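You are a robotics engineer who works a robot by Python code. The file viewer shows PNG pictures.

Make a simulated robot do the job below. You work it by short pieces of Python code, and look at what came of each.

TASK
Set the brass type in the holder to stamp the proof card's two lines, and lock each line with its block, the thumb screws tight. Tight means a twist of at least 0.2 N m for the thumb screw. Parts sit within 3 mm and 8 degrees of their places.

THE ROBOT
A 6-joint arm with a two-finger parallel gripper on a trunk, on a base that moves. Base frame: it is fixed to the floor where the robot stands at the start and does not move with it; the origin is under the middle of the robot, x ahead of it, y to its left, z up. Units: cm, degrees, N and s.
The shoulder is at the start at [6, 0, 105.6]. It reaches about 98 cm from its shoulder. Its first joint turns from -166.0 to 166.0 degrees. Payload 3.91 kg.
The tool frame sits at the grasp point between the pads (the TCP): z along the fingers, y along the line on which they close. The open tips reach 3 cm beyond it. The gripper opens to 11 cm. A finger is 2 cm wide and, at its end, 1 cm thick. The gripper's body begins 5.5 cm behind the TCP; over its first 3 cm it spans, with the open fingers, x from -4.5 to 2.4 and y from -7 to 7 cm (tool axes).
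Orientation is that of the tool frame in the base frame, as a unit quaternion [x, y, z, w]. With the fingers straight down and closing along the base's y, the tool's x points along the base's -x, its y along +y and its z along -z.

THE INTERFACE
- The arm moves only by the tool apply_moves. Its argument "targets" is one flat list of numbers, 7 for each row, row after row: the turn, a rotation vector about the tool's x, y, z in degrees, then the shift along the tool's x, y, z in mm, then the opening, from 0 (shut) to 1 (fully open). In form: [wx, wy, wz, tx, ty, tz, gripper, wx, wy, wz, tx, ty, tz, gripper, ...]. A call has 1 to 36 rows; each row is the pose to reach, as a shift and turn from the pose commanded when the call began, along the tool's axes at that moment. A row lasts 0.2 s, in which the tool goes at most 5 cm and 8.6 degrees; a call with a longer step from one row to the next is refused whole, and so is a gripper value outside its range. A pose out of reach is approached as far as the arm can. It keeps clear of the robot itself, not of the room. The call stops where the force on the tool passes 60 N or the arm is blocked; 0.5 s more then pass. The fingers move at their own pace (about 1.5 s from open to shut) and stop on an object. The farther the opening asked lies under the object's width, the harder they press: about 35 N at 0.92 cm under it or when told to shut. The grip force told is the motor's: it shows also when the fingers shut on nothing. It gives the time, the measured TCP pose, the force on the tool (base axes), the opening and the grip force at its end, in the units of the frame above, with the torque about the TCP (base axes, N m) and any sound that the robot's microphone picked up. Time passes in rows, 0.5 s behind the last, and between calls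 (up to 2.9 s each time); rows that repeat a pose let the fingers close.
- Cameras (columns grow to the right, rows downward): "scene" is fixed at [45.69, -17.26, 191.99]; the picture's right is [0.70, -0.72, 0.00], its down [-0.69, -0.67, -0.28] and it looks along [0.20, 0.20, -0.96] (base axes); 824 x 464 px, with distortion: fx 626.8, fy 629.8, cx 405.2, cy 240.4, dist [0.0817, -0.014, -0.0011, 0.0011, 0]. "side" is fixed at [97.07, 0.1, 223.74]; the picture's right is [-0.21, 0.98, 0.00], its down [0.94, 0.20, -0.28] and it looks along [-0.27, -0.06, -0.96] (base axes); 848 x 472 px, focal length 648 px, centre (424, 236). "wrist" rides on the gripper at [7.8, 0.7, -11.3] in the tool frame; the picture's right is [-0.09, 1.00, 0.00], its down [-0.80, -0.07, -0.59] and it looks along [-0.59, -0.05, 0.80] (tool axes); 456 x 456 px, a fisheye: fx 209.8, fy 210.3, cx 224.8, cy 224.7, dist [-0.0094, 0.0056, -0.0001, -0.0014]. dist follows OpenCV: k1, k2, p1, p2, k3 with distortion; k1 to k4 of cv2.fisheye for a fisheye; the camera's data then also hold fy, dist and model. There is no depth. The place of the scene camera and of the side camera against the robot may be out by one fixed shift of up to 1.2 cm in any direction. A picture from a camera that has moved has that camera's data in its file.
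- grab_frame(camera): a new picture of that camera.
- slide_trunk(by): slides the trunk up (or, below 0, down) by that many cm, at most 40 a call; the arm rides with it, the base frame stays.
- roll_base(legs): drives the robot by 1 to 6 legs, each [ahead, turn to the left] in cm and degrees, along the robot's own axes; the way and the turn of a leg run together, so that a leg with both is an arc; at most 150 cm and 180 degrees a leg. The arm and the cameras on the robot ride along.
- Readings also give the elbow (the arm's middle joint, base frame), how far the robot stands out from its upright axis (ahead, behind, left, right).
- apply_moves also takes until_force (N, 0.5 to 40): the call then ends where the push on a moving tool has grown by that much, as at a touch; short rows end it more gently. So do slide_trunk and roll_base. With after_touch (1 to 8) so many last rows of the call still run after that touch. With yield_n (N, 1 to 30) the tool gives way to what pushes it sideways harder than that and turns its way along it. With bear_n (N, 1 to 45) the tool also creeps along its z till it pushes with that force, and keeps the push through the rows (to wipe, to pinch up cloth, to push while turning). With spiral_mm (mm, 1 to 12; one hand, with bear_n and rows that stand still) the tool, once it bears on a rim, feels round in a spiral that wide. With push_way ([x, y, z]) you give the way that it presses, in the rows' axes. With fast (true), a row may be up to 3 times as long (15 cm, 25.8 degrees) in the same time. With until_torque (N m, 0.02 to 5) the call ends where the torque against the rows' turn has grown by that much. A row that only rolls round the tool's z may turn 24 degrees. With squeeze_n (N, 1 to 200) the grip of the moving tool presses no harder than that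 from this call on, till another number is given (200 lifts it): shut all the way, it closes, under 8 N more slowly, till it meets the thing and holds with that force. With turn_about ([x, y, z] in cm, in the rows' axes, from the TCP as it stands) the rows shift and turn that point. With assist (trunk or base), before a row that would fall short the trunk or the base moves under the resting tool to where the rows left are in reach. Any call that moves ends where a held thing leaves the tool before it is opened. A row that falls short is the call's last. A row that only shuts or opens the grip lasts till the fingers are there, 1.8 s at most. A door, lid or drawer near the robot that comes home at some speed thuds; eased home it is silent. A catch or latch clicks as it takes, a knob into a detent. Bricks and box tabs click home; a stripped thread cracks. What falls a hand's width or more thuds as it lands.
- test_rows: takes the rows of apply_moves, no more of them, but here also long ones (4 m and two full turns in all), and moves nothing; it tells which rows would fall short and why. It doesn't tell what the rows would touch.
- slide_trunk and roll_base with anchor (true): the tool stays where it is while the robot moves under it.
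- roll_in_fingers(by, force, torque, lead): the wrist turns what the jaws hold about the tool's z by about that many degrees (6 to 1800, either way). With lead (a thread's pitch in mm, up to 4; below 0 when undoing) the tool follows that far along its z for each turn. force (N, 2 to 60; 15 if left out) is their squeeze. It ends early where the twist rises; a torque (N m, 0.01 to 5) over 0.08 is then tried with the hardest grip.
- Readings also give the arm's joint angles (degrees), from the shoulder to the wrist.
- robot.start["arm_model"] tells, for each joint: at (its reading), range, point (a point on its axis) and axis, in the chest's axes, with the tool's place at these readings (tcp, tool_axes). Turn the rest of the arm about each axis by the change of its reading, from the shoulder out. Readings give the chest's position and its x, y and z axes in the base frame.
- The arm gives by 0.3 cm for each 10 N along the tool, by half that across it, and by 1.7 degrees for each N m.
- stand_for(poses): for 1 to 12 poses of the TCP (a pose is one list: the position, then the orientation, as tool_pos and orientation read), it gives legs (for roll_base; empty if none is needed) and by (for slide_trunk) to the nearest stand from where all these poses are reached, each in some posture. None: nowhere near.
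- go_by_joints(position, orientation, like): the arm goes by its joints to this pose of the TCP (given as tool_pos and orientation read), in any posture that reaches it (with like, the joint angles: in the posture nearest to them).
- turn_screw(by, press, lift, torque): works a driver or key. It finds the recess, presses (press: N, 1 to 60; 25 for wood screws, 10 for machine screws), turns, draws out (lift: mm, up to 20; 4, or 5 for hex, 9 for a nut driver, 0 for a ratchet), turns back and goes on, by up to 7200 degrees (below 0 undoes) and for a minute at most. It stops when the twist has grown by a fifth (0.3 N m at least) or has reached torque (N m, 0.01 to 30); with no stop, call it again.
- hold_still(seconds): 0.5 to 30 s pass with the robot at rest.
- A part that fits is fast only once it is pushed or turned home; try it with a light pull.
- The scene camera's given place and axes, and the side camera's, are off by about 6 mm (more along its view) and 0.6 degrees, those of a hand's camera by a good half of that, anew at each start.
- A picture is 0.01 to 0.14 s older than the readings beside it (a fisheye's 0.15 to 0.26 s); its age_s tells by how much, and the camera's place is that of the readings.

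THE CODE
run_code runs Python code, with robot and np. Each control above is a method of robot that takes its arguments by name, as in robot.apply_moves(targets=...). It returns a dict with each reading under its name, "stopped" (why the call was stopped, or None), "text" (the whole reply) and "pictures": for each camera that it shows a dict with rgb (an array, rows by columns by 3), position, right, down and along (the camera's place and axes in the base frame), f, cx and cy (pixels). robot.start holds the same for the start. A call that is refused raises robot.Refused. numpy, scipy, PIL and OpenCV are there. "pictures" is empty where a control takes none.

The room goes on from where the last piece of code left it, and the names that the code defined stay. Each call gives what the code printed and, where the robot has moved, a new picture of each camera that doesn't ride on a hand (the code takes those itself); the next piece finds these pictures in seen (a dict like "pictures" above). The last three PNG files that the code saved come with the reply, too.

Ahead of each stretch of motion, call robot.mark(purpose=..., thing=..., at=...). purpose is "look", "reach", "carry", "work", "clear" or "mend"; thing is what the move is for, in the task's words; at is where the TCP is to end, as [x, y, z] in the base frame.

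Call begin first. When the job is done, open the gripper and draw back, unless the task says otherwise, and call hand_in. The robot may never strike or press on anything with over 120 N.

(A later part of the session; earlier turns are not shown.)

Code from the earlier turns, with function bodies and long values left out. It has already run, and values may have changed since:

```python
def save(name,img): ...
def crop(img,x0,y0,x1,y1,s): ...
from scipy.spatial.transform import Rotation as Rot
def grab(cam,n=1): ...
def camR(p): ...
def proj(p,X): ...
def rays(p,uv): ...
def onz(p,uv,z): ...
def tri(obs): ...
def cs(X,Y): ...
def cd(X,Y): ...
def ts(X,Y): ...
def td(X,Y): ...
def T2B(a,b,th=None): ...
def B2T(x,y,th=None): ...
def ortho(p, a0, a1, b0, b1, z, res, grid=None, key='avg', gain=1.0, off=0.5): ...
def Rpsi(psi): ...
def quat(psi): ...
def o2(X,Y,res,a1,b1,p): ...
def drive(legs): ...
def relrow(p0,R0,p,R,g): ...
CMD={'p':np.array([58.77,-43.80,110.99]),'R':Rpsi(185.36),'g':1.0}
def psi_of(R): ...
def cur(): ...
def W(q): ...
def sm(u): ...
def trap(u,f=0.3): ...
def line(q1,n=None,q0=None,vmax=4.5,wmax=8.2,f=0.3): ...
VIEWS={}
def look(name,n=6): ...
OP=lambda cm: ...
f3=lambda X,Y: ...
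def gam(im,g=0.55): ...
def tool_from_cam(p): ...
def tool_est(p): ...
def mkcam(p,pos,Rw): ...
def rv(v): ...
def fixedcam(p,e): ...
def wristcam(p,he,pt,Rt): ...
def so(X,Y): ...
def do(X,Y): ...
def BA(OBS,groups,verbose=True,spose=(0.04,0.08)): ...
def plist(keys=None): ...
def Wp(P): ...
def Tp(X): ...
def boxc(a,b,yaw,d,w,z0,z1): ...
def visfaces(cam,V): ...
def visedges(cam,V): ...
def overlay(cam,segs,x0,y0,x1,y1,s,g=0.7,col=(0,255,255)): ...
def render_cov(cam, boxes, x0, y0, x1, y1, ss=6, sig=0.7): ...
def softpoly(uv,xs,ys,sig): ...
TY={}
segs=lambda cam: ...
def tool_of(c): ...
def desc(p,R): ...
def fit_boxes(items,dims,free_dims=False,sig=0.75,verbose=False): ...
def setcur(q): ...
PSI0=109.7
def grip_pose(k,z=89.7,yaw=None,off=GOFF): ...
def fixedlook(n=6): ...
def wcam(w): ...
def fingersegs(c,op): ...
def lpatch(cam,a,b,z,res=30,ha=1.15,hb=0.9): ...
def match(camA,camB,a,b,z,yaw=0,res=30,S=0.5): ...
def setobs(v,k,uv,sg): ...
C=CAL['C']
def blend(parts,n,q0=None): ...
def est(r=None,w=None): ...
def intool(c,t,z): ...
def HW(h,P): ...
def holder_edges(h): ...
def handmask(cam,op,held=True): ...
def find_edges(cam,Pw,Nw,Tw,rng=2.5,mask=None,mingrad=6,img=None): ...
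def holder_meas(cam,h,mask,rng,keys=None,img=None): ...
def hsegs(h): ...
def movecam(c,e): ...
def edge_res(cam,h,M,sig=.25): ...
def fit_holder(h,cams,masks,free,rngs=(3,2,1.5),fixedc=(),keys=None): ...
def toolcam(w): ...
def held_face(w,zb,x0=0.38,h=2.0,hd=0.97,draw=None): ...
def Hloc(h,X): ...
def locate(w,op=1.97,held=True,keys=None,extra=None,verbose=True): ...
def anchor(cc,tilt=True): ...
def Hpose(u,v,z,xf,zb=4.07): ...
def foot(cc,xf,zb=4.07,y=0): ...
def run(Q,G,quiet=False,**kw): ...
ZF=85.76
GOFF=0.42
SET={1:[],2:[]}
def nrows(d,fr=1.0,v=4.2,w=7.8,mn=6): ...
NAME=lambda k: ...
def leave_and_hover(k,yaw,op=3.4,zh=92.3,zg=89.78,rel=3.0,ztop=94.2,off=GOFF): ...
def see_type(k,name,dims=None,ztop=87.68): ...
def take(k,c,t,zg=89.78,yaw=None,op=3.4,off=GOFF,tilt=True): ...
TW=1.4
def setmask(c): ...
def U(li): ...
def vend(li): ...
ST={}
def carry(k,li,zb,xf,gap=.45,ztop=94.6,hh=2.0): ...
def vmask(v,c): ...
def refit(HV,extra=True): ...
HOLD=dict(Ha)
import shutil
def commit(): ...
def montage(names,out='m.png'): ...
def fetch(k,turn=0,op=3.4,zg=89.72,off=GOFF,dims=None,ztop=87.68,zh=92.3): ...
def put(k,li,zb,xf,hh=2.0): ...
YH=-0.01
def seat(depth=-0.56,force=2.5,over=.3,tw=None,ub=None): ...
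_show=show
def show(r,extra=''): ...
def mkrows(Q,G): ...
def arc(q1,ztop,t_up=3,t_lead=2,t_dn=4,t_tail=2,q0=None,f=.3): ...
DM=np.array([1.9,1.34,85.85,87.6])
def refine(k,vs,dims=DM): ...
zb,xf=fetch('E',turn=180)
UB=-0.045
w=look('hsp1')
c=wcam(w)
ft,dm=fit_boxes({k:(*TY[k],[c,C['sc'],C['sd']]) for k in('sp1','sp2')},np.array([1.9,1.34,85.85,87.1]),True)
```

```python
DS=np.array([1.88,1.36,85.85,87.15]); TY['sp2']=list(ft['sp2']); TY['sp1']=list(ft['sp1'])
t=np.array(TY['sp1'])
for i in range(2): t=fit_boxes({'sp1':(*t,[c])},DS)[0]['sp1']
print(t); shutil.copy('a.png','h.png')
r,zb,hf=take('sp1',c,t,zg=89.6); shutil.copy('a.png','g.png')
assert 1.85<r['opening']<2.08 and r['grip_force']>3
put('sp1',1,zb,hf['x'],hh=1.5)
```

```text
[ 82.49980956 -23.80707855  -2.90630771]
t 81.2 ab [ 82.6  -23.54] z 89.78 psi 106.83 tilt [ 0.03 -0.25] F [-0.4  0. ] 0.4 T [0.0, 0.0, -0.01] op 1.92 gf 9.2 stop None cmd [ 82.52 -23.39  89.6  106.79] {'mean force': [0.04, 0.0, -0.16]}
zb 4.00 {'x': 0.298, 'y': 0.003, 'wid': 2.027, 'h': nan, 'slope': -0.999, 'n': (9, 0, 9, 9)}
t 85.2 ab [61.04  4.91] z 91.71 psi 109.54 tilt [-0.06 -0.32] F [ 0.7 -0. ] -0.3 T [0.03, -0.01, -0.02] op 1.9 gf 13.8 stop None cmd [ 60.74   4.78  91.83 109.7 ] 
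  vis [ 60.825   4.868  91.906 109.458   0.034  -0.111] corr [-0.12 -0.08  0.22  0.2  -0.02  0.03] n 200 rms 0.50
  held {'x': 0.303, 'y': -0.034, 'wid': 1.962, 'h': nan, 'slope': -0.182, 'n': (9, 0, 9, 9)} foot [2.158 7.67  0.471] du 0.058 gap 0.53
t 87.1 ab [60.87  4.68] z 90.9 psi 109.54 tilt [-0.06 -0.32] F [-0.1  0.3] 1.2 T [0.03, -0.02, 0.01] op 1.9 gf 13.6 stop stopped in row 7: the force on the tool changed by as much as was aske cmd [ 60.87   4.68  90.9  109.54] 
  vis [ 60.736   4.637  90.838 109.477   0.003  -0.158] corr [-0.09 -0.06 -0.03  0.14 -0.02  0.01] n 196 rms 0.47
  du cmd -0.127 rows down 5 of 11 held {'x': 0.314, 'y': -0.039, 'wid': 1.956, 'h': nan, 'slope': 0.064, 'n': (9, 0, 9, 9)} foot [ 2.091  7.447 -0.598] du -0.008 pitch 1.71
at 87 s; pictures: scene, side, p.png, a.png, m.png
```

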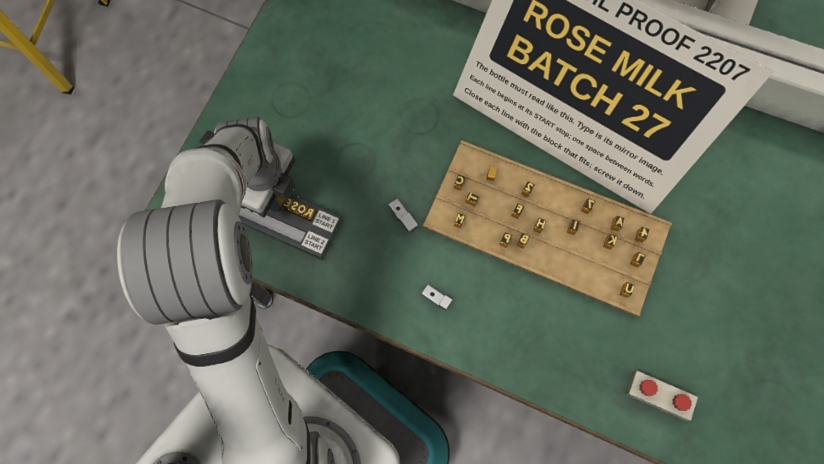

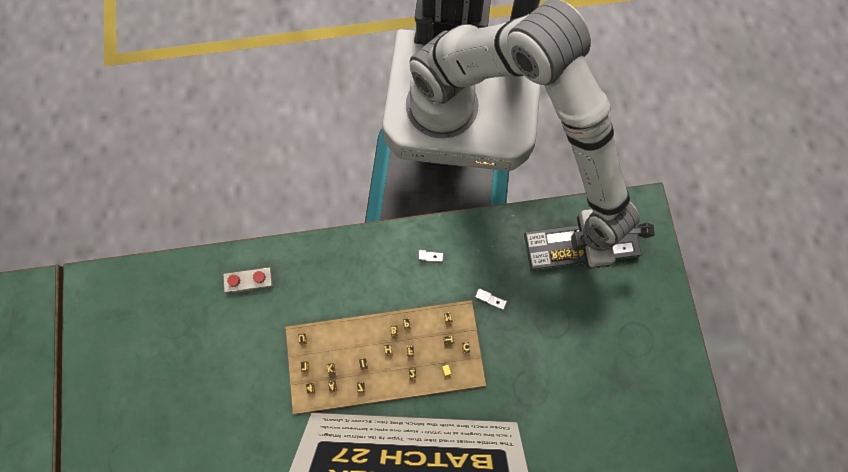

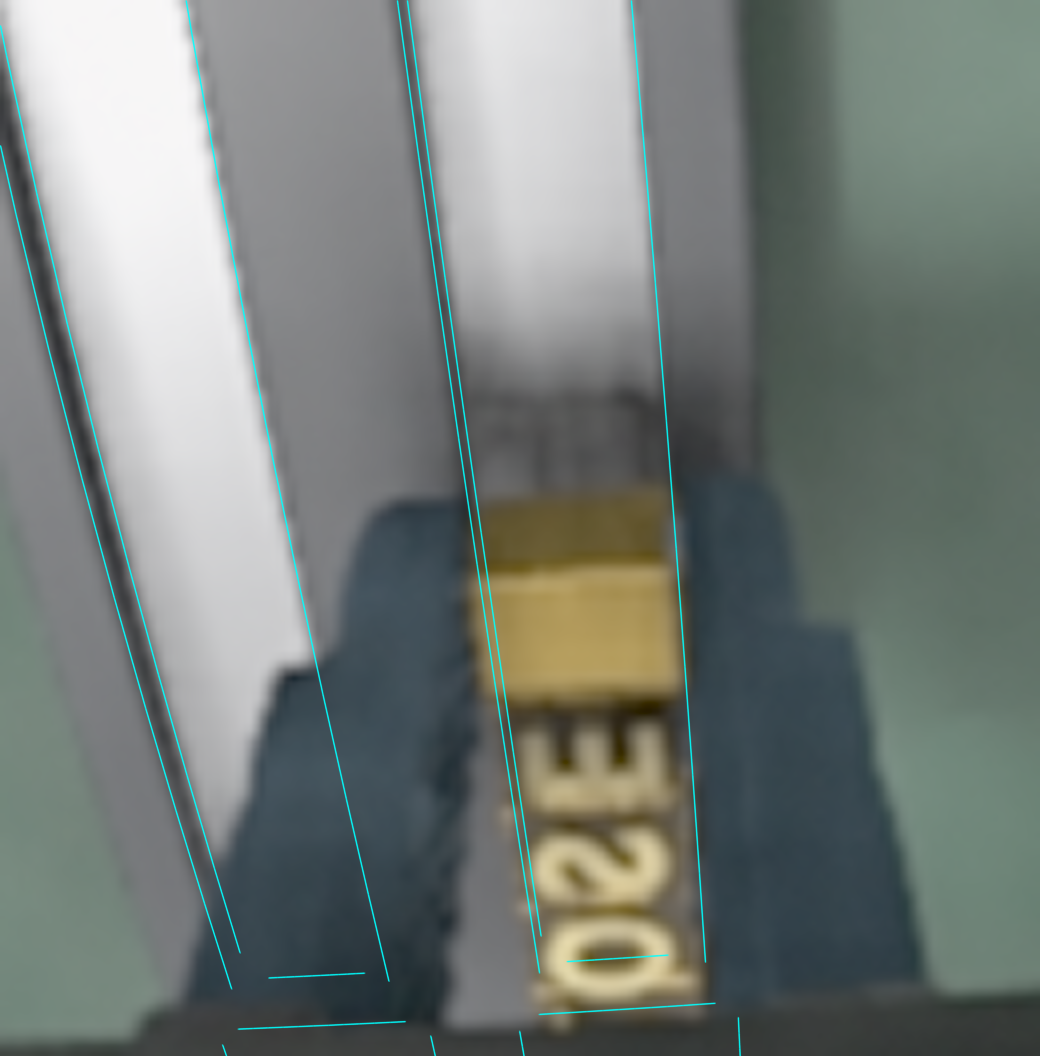

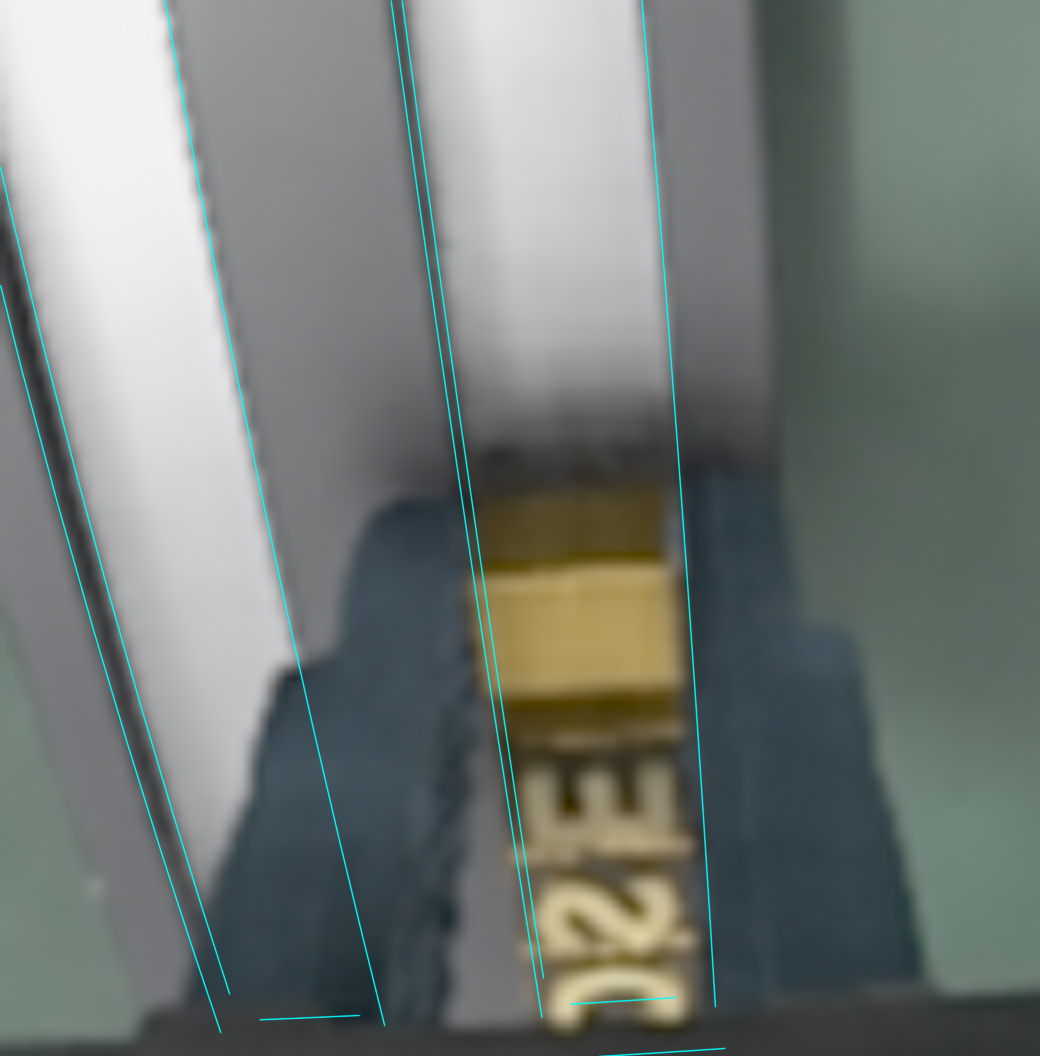

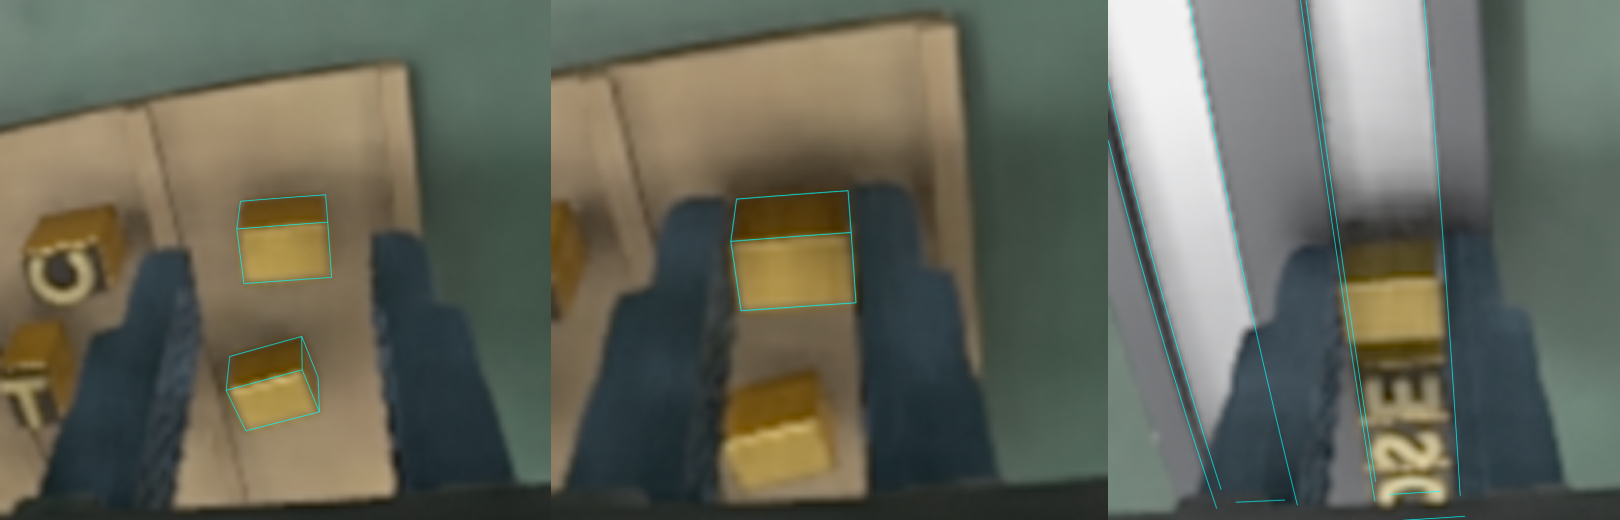

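```python
def slide(force=2.5,over=.3,tw=None):
    tw=TW if tw is None else tw
    k,li,zb,xf=ST['k'],ST['li'],ST['zb'],ST['xf']; f=ST['f']; q0=cur(); gap=f[1]-tw-vend(li); du=np.clip(U(li)-f[0],-.05,.05)
    Q=[q0+[du,-d,.06,0] for d in np.arange(.08,gap+over+.05,.1)]
    r=run(Q,0.0,until_force=force)
    w=look('s'+k); c2=locate(w,extra=setmask); hf=held_face(w,zb,x0=xf,h=ST['hh']); f2=foot(c2,hf['x'],zb,YH)
    print('  slide: held',hf,'foot',f2.round(3),'du %.3f'%(f2[0]-U(li)),'pitch %.2f'%(f2[1]-vend(li)))
    save('a.png',overlay(c2,hsegs(HOLD),150,130,280,262,8,g=.55))
    ST.update(c=c2,f=f2,r=r,hf=hf); anchor(c2,tilt=False)
def put(k,li,zb,xf,hh=2.0):
    c,hf,f=carry(k,li,zb,xf,hh=hh); shutil.copy('a.png','p.png')
    assert 1.85<ST['r']['opening']<2.08 and abs(hf['x']-xf)<.15 and abs(hf['y'])<.1 and f[2]>.05,'check the hold'
    seat(depth=-.5)
    if ST['f'][2]<-.45 and ST['f'][1]-vend(li)>TW+.12: slide()
    montage(['h.png','g.png','a.png'])
slide()
commit()
zb,xf=fetch('M'); put('M',1,zb,xf)
```

```text
t 88.8 ab [60.72  4.3 ] z 90.85 psi 109.70 tilt [ 0.04 -0.25] F [-0.6  0.9] 1.2 T [0.02, 0.0, 0.01] op 1.9 gf 13.2 stop stopped in row 6: the force on the tool changed by as much as was aske cmd [ 60.72   4.3   90.85 109.7 ] 
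  vis [ 60.737   4.311  90.857 109.618   0.103   0.065] corr [-0.01 -0.03 -0.03  0.24 -0.02 -0.12] n 200 rms 0.54
  slide: held {'x': 0.322, 'y': -0.03, 'wid': 1.973, 'h': nan, 'slope': -0.682, 'n': (9, 0, 9, 9)} foot [ 2.098  7.144 -0.578] du -0.001 pitch 1.41
t 92.6 ab [ 71.2  -25.81] z 92.37 psi 113.83 tilt [ 0.39 -0.14] F [0.3 0.6] 0.8 T [0.01, 0.01, 0.03] op 3.4 gf 0.0 stop None cmd [ 70.99 -25.78  92.3  113.69] 
M seen [ 71.04 -26.08   3.28] was [ 71.02 -26.2    3.99] tool [ 71.18 -25.73  92.33 113.81   0.3   -0.17]
t 95.9 ab [ 70.86 -25.67] z 89.8 psi 112.84 tilt [ 0.14 -0.18] F [ 0.8 -0.4] -0.1 T [0.01, -0.05, 0.02] op 1.98 gf 5.4 stop None cmd [ 71.02 -25.67  89.72 112.98] {'mean force': [-0.04, -0.07, -0.23]}
zb 3.98 {'x': 0.271, 'y': -0.0, 'wid': 2.038, 'h': np.float64(1.883), 'slope': -1.144, 'n': (9, 9, 9, 9)}
t 99.6 ab [60.78  6.36] z 91.81 psi 109.63 tilt [0.28 0.2 ] F [ 1.  -0.4] -0.1 T [0.01, 0.02, 0.03] op 1.91 gf 12.9 stop None cmd [ 60.74   6.22  91.82 109.7 ] 
  vis [ 60.691   6.209  92.035 109.626   0.318   0.268] corr [-0.06 -0.09  0.23  0.07 -0.04 -0.01] n 180 rms 0.58
  held {'x': 0.292, 'y': -0.024, 'wid': 1.984, 'h': np.float64(1.827), 'slope': -1.151, 'n': (9, 9, 9, 9)} foot [2.053 9.026 0.617] du -0.047 gap 0.48
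t 100.7 ab [60.61  6.04] z 91.54 psi 109.63 tilt [0.28 0.2 ] F [0.7 0.4] 0.1 T [0.01, 0.01, 0.03] op 1.91 gf 12.4 stop stopped in row 3: the force on the tool changed by as much as was aske cmd [ 60.61   6.04  91.54 109.63] 
  vis [ 60.63    6.175  91.597 109.653   0.339   0.263] corr [ 0.01  0.04 -0.01  0.13 -0.06  0.03] n 179 rms 0.60
  du cmd -0.012 rows down 4 of 10 held {'x': 0.319, 'y': -0.021, 'wid': 1.989, 'h': np.float64(1.888), 'slope': -0.832, 'n': (9, 9, 9, 9)} foot [2.007 9.019 0.18 ] du -0.093 pitch 1.87
at 101 s; pictures: scene, side, p.png, a.png, m.png
```

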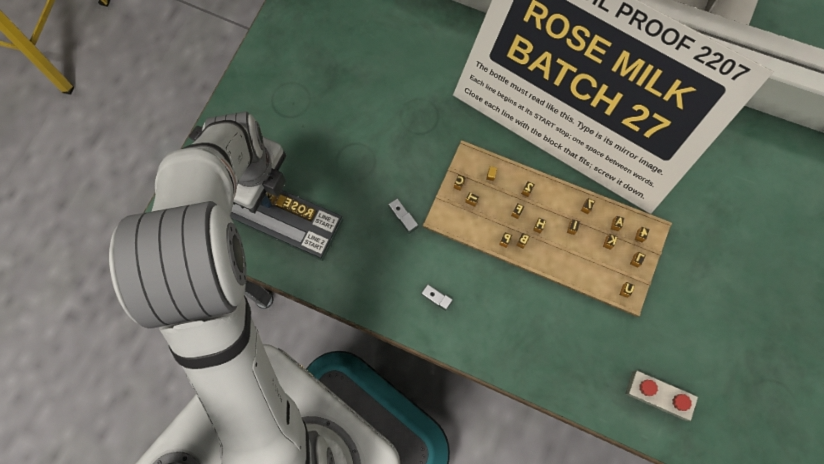

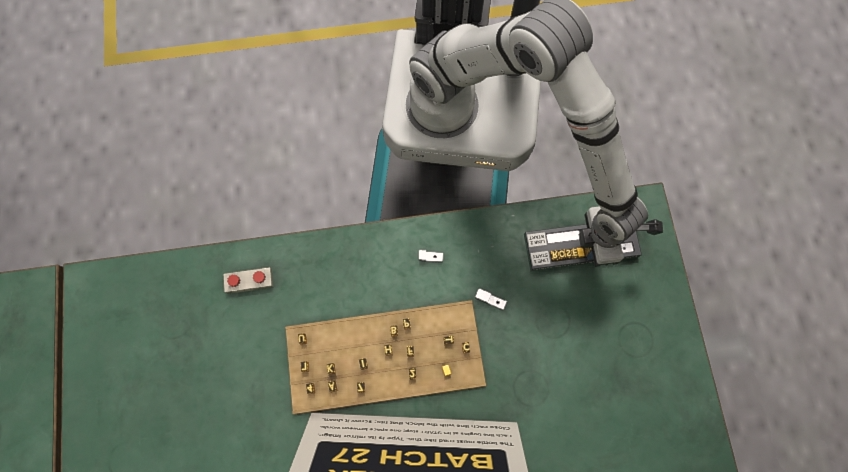

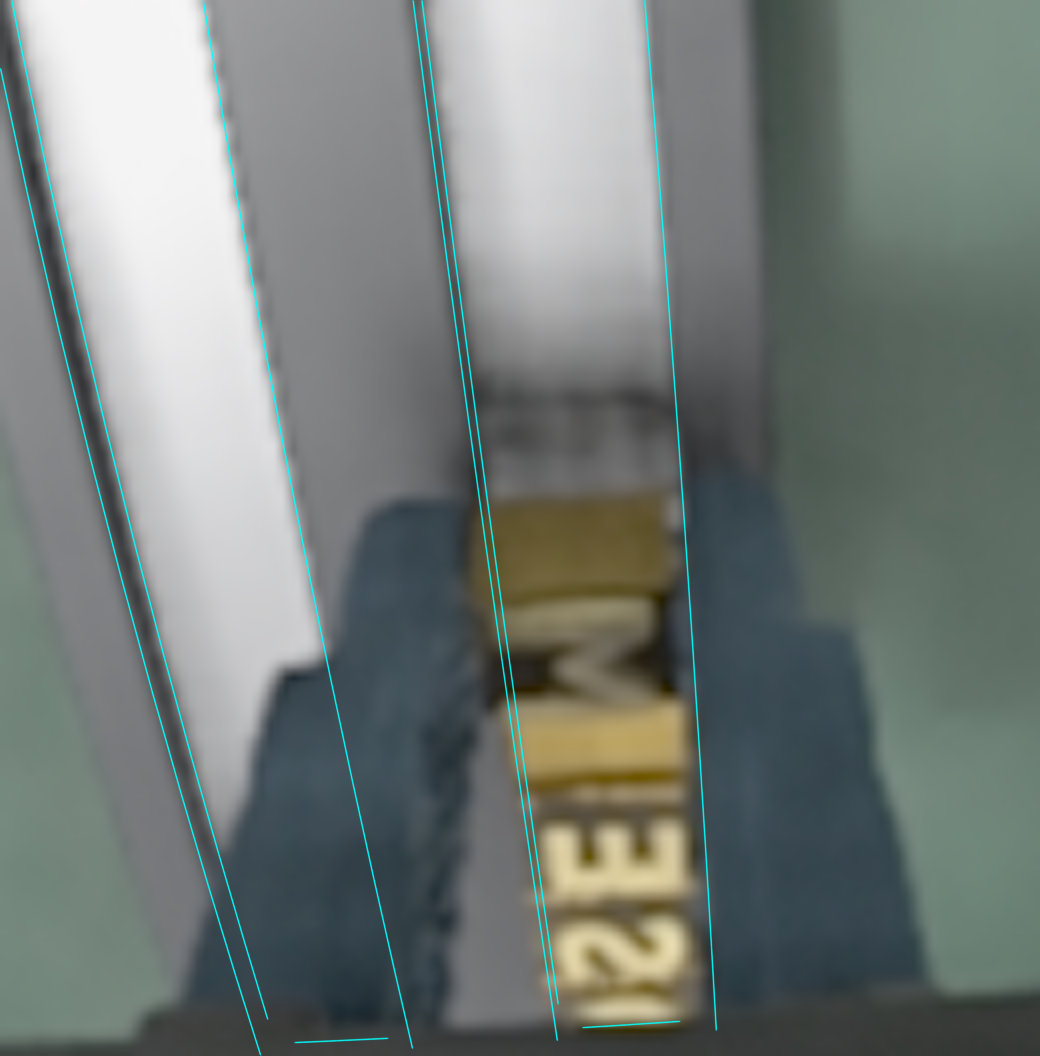

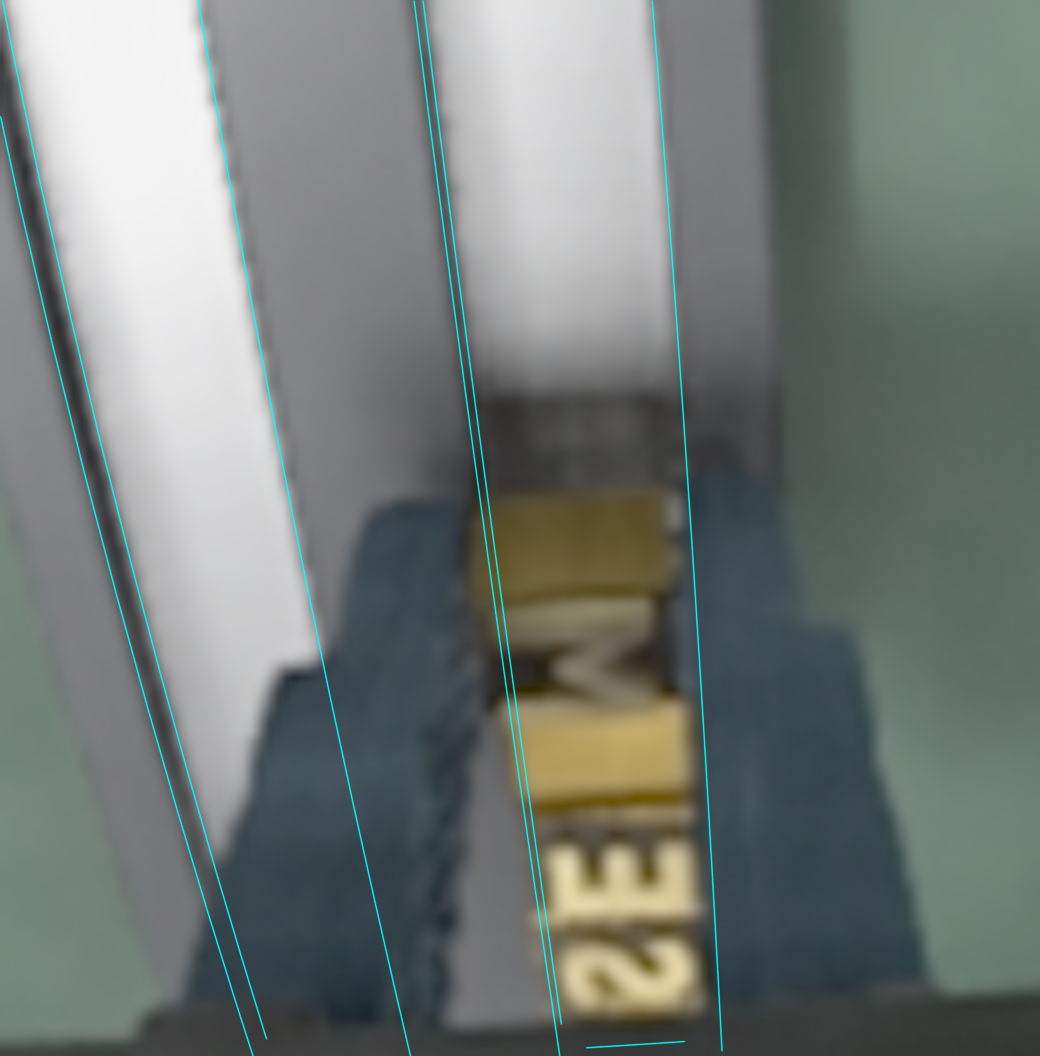

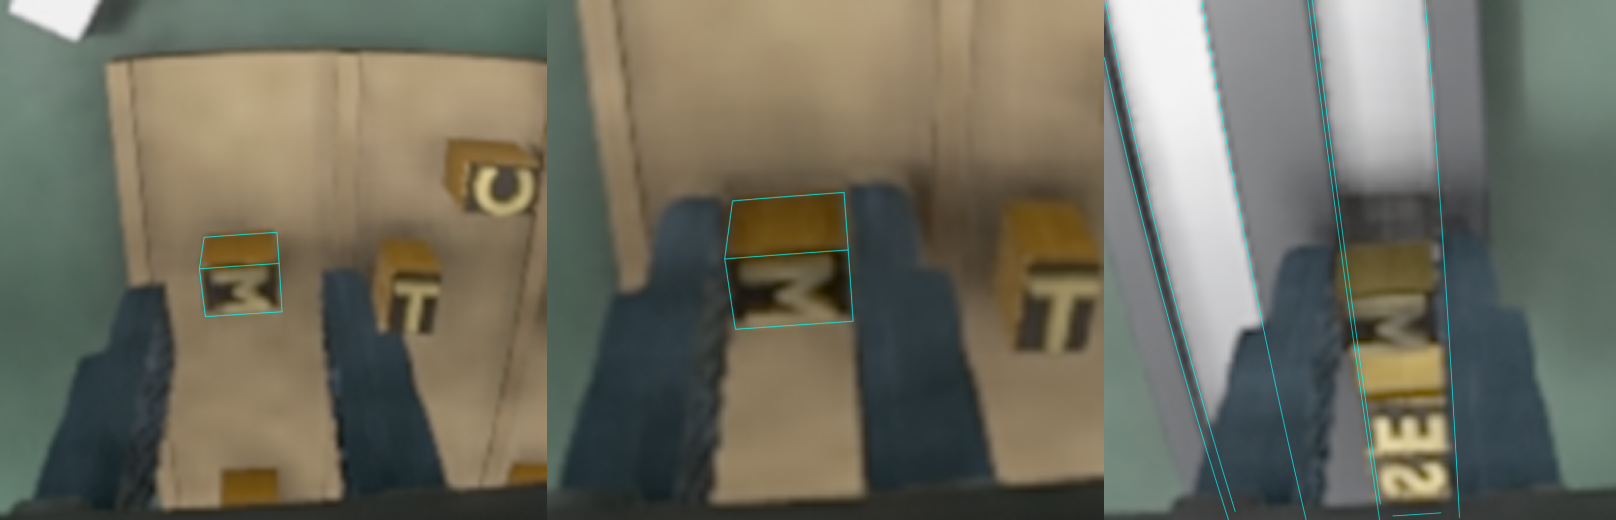

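```python
_arc=arc
def arc(q1,ztop,settle=2,**kw):
    Q=_arc(q1,ztop,**kw); q1=np.array(q1,float)
    if settle: Q[-1]=q1+(Q[-2]-q1)*.25; Q=np.vstack([Q]+[q1]*settle)
    return Q
UB=-0.01
seat(depth=-.5,ub=-.01)
if ST['f'][2]<-.4 and ST['f'][1]-vend(1)>TW+.12: slide()
```

```text
t 103.2 ab [60.81  5.66] z 90.87 psi 109.70 tilt [0.37 0.26] F [1.2 1.4] -1.6 T [0.08, -0.06, 0.03] op 1.91 gf 13.1 stop stopped in row 10: the force on the tool changed by as much as was ask cmd [ 60.81   5.66  90.87 109.7 ] 
  vis [ 60.711   5.696  90.97  109.715   0.47    0.367] corr [-0.15  0.04  0.01  0.13 -0.01 -0.03] n 183 rms 0.50
  du cmd 0.083 rows down 4 of 10 held {'x': 0.319, 'y': -0.021, 'wid': 2.002, 'h': np.float64(1.895), 'slope': 0.253, 'n': (9, 9, 9, 9)} foot [ 2.097  8.547 -0.446] du -0.003 pitch 1.40
at 103 s; pictures: scene, side, a.png
```

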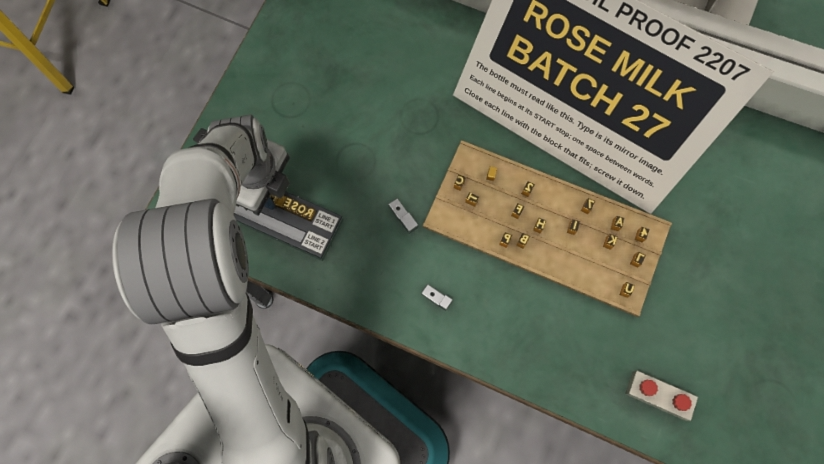

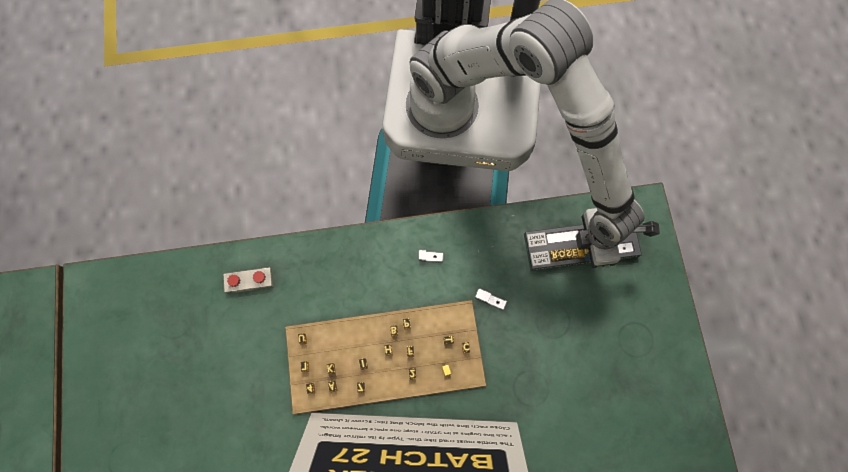

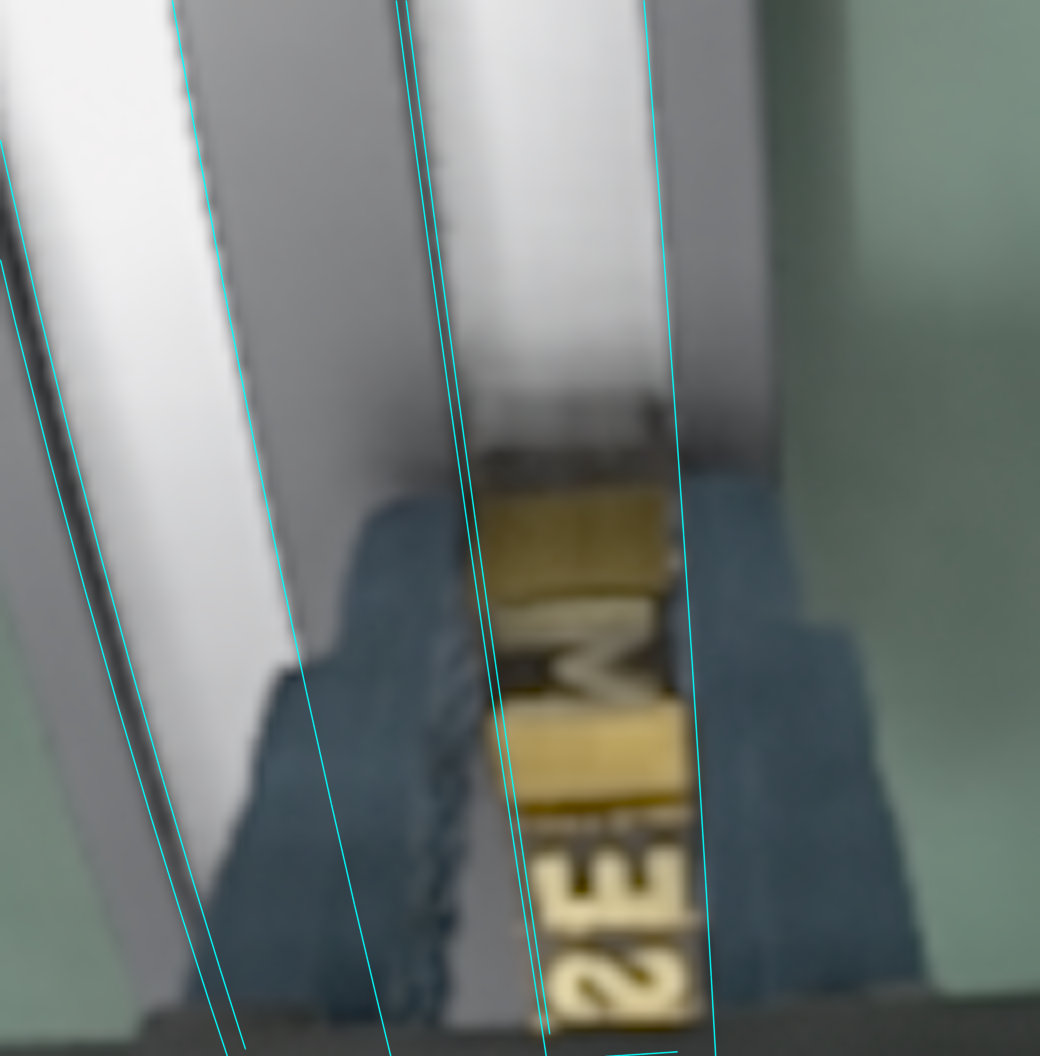

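```python
def commit():
    f=ST['f']; assert f[2]<-.38 and abs(f[0]-U(ST['li']))<.15 and abs(f[1]-vend(ST['li'])-TW)<.2,('not seated',f)
    SET[ST['li']].append((ST['k'],float(f[1])))
def soft_anchor(c,gain=.7):
    p,R=tool_of(c); now=desc(p,R); q=cur(); d=now[:4]-q; d[3]=(d[3]+180)%360-180; setcur(q+gain*d)
    tv=Rot.from_matrix(R@Rpsi(psi_of(R)).T).as_rotvec(degrees=True); CMD['R']=rv(gain*tv)@CMD['R']
def take(k,c,t,zg=89.78,yaw=None,op=3.4,off=GOFF):
    TY[k]=list(t); y=t[2] if yaw is None else yaw
    g=grip_pose(k,z=zg,yaw=y,off=off); soft_anchor(c)
    robot.mark(purpose='reach',thing=NAME(k),at=W(g).tolist())
    d=g-cur(); Q=blend([([d[0],d[1],0,d[3]],0,.6),([0,0,d[2],0],0,1)],4)
    r=run(np.vstack([Q,g,g]),[OP(op)]*5+[0.0],squeeze_n=7)
    w=look('g'+k); zb=.7*(tool_est(w)[0][2]-ZF)+.3*(zg+.05-ZF)+.05
    hf=held_face(w,zb,x0=.7-off,h=(1.5 if k.startswith('sp') else 2.0),draw='a.png'); print('zb %.2f'%zb,hf)
    return r,zb,hf
def put(k,li,zb,xf,hh=2.0):
    c,hf,f=carry(k,li,zb,xf,hh=hh); shutil.copy('a.png','p.png')
    assert 1.85<ST['r']['opening']<2.08 and abs(hf['x']-xf)<.15 and abs(hf['y'])<.1 and f[2]>.05,'check the hold'
    seat(depth=-.54)
    if ST['f'][2]<-.4 and ST['f'][1]-vend(li)>TW+.12: slide()
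    montage(['h.png','g.png','a.png'])
commit()
zb,xf=fetch('I'); put('I',1,zb,xf)
```

```text
t 108.7 ab [ 78.17 -44.42] z 92.41 psi 113.83 tilt [ 0.23 -0.11] F [-0.2 -0. ] -0.5 T [-0.02, 0.01, 0.01] op 3.44 gf 0.1 stop None cmd [ 78.1  -44.4   92.3  113.67] 
I seen [ 78.15 -44.68   6.08] was [ 78.12 -44.82   3.97] tool [ 78.2  -44.42  92.38 113.81   0.22  -0.06]
t 111.3 ab [ 78.34 -44.36] z 89.9 psi 115.73 tilt [0.09 0.07] F [-0.3 -0.1] -0.5 T [-0.01, -0.05, -0.02] op 1.95 gf 9.5 stop None cmd [ 78.1  -44.26  89.72 115.78] {'mean force': [0.03, -0.28, 0.01]}
zb 4.12 {'x': 0.126, 'y': -0.034, 'wid': 2.047, 'h': np.float64(2.035), 'slope': 1.061, 'n': (9, 9, 9, 9)}
t 116.9 ab [60.77  7.65] z 91.94 psi 109.54 tilt [-0.12 -0.23] F [-0.5  0.4] -0.2 T [-0.02, -0.01, 0.02] op 1.93 gf 13.2 stop None cmd [ 60.74   7.76  91.96 109.7 ] 
  vis [ 60.725   7.807  91.999 109.652  -0.051  -0.08 ] corr [-0.04  0.09  0.08  0.12 -0.04  0.03] n 158 rms 0.79
  held {'x': 0.162, 'y': -0.037, 'wid': 1.969, 'h': np.float64(2.11), 'slope': 0.298, 'n': (9, 9, 9, 9)} foot [ 2.048 10.469  0.439] du -0.052 gap 0.52
t 119.5 ab [60.91  7.09] z 90.94 psi 109.54 tilt [-0.12 -0.23] F [-0.3  1.2] 0.6 T [0.03, 0.01, 0.0] op 1.93 gf 13.6 stop stopped in row 10: the force on the tool changed by as much as was ask cmd [ 60.91   7.09  90.94 109.54] 
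  vis [ 60.811   7.221  90.888 109.609  -0.016  -0.084] corr [-0.08 -0.   -0.07  0.07 -0.09  0.07] n 165 rms 0.58
  du cmd 0.015 rows down 4 of 10 held {'x': 0.148, 'y': -0.03, 'wid': 1.936, 'h': np.float64(2.074), 'slope': 1.341, 'n': (9, 9, 9, 9)} foot [ 2.164  9.87  -0.672] du 0.065 pitch 1.32
at 120 s; pictures: scene, side, p.png, a.png, m.png
```

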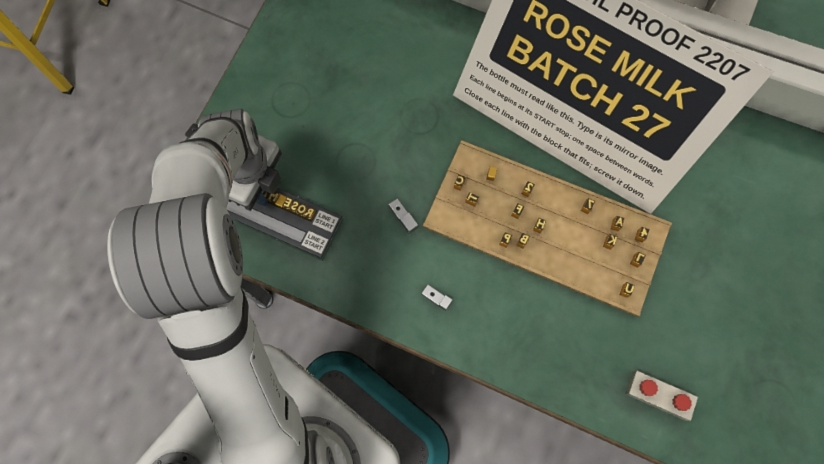

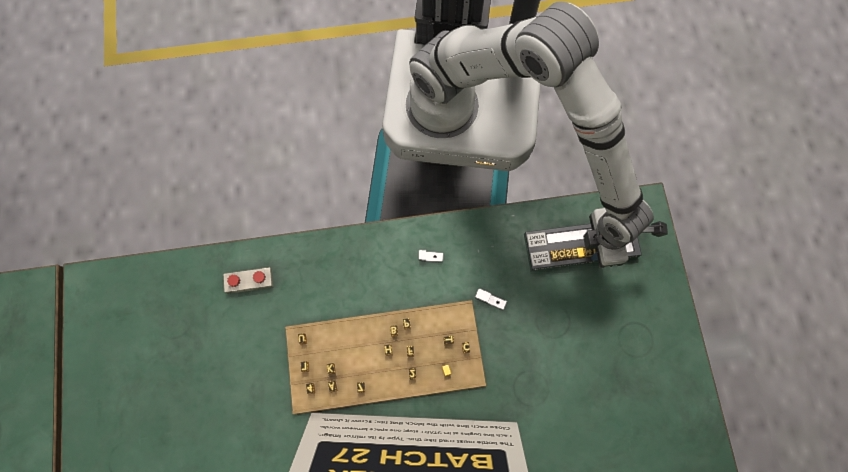

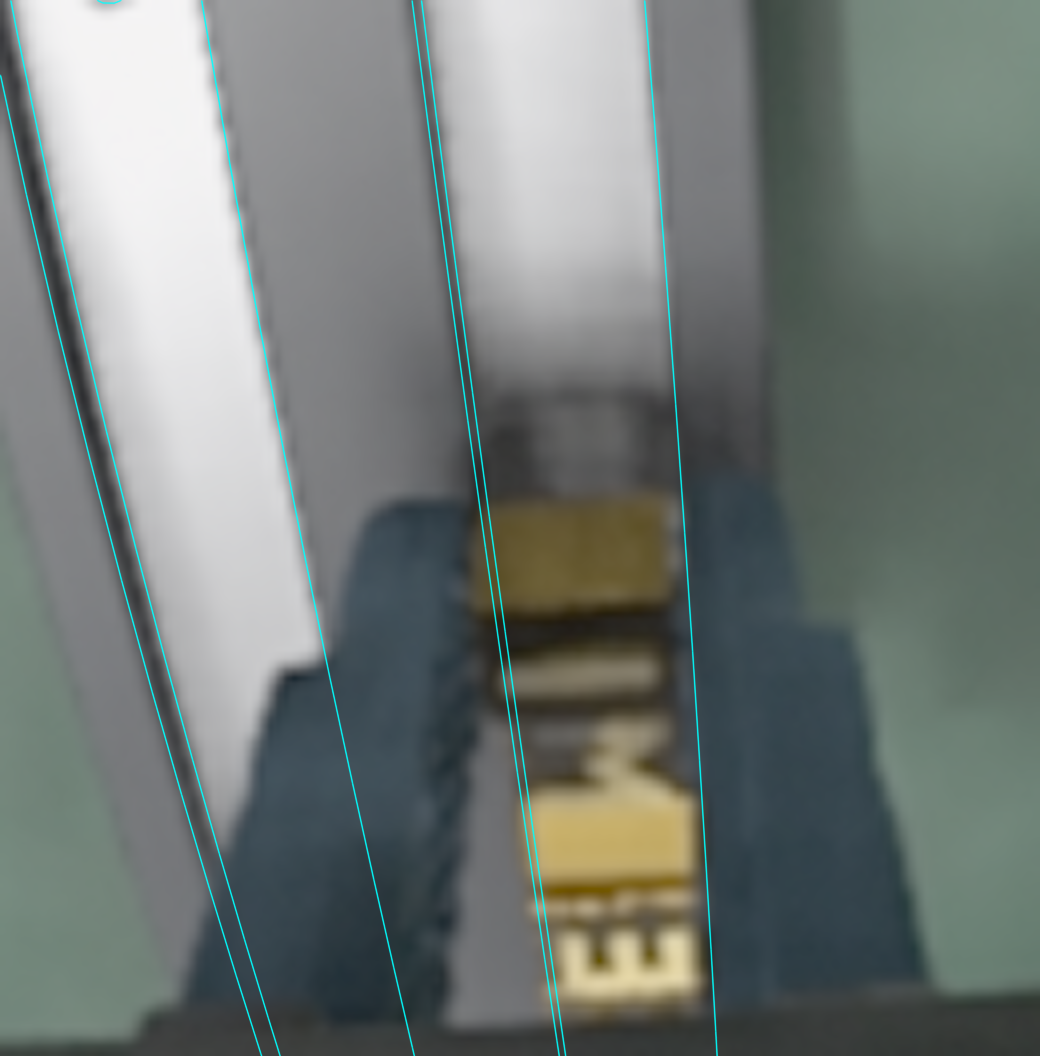

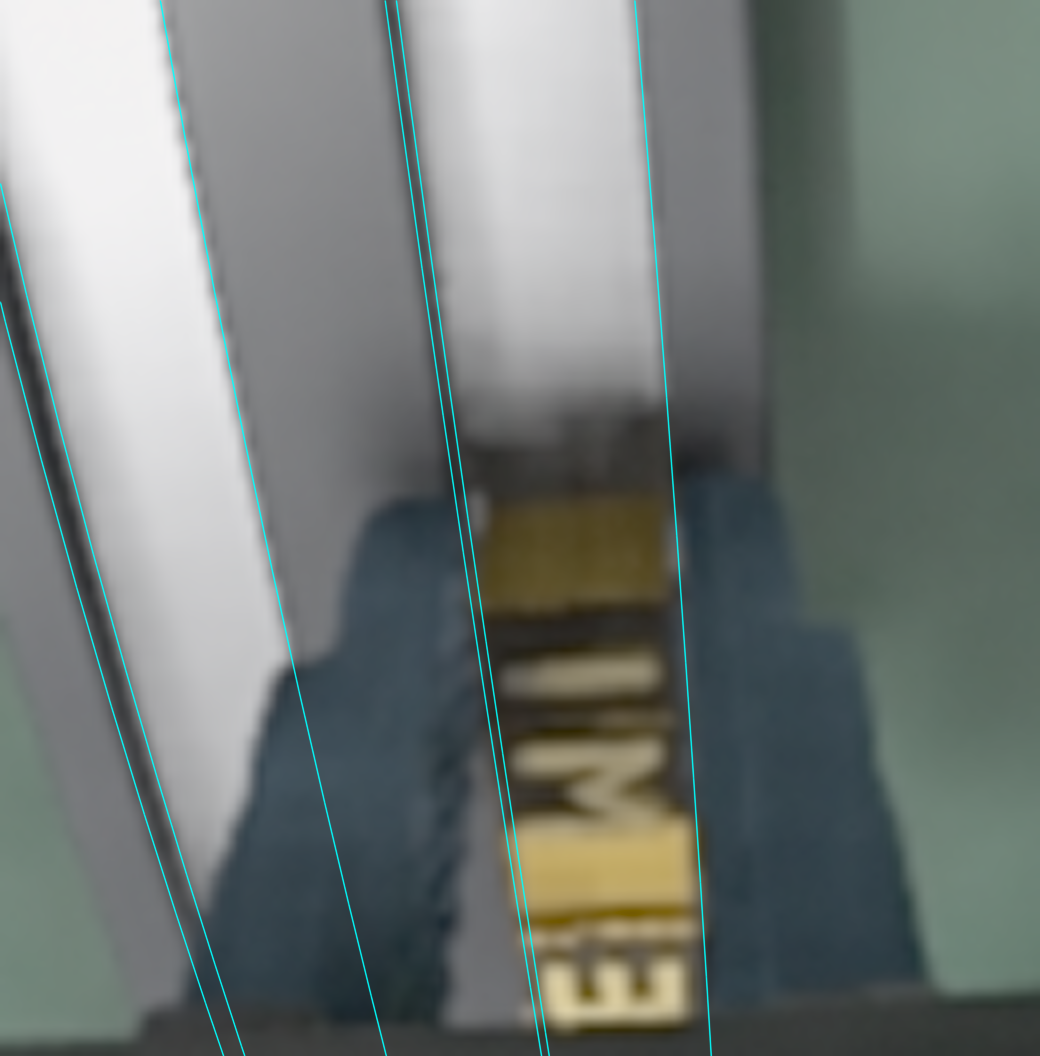

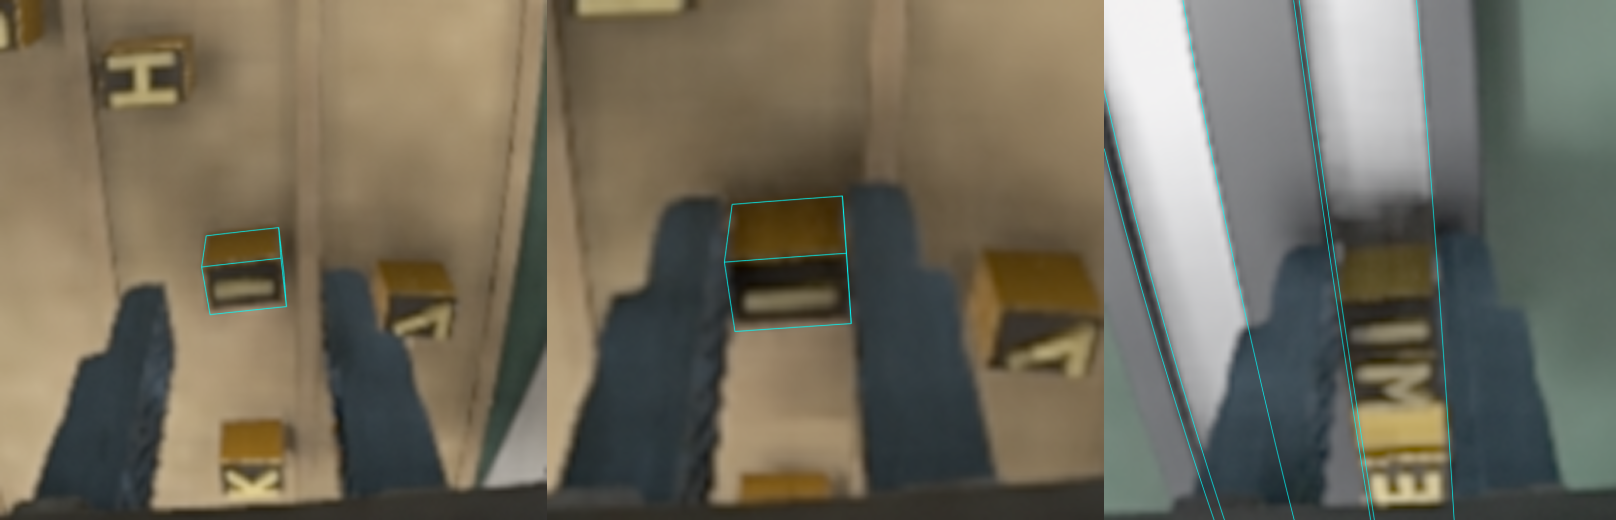

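```python
GOFF=0.34
def fetch(k,turn=0,op=3.4,zg=89.68,off=None,dims=None,ztop=87.68,zh=92.0):
    off=GOFF if off is None else off
    leave_and_hover(k,TY[k][2]+turn,op=op,zh=zh,off=off+.06)
    c,t=see_type(k,'h'+k,dims,ztop); shutil.copy('a.png','h.png')
    assert np.abs(t[:2]-TY[k][:2]).max()<.45 and abs(t[2]-TY[k][2])<10,'not where expected'
    r,zb,hf=take(k,c,t,zg=zg,yaw=t[2]+turn,op=op,off=off); shutil.copy('a.png','g.png')
    assert 1.85<r['opening']<2.08 and r['grip_force']>3,'no grip'
    return zb,hf['x']
commit()
zb,xf=fetch('L',turn=180); put('L',1,zb,xf)
```

```text
t 126.3 ab [ 77.21 -57.29] z 92.2 psi 287.15 tilt [-0.19 -0.13] F [-0.2  0.1] 0.0 T [-0.02, -0.02, 0.01] op 3.43 gf 0.1 stop None cmd [ 77.04 -57.3   92.   287.15] 
L seen [ 77.22 -56.57  -3.79] was [ 77.05 -56.9   -2.55] tool [ 77.22 -57.26  92.19 287.09  -0.17  -0.11]
t 129.0 ab [ 77.18 -57.12] z 89.63 psi 286.26 tilt [0.03 0.16] F [ 0.1 -0.5] 1.6 T [0.01, 0.0, -0.01] op 1.94 gf 9.4 stop None cmd [ 77.2  -56.91  89.68 285.91] {'mean force': [-0.04, 0.0, 0.12]}
zb 3.92 {'x': 0.247, 'y': -0.029, 'wid': 2.015, 'h': np.float64(1.976), 'slope': 0.32, 'n': (9, 9, 9, 9)}
t 135.5 ab [60.44  8.84] z 91.74 psi 109.95 tilt [0. 0.] F [0.6 0.2] -1.0 T [0.03, 0.01, 0.0] op 1.96 gf 13.4 stop None cmd [ 60.74   8.97  91.76 109.7 ] 
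  vis [ 60.554   8.852  91.833 109.979   0.117   0.037] corr [ 0.14 -0.04  0.12  0.03 -0.06  0.11] n 137 rms 1.13
  held {'x': 0.273, 'y': -0.016, 'wid': 1.955, 'h': np.float64(2.09), 'slope': 0.36, 'n': (9, 9, 9, 9)} foot [ 1.908 11.634  0.47 ] du -0.191 gap 0.36
t 137.7 ab [60.66  8.77] z 90.72 psi 109.95 tilt [ 0.07 -0.09] F [-0.2 -0.2] 0.1 T [-0.03, -0.01, -0.03] op 1.96 gf 13.6 stop stopped in row 9: the force on the tool changed by as much as was aske cmd [ 60.66   8.77  90.72 109.95] 
  vis [ 60.742   8.758  90.831 110.057   0.119   0.003] corr [ 0.06 -0.    0.11  0.04 -0.04  0.14] n 135 rms 1.02
  du cmd 0.175 rows down 5 of 11 held {'x': 0.279, 'y': -0.011, 'wid': 1.963, 'h': np.float64(2.106), 'slope': 0.945, 'n': (9, 9, 9, 9)} foot [ 2.103 11.543 -0.532] du 0.003 pitch 1.67
t 138.7 ab [60.64  8.73] z 90.72 psi 109.95 tilt [ 0.07 -0.09] F [ 1.9 -0.6] 1.1 T [-0.07, -0.04, 0.03] op 1.96 gf 13.1 stop stopped in row 2: the force on the tool changed by as much as was aske cmd [ 60.64   8.73  90.72 109.95] 
  vis [ 60.727   8.699  90.824 109.988   0.163  -0.007] corr [ 0.06 -0.02  0.11  0.03 -0.05  0.08] n 134 rms 0.97
  slide: held {'x': 0.276, 'y': -0.017, 'wid': 1.959, 'h': np.float64(2.083), 'slope': 0.22, 'n': (9, 9, 9, 9)} foot [ 2.091 11.481 -0.539] du -0.009 pitch 1.61
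at 139 s; pictures: scene, side, p.png, a.png, m.png
```

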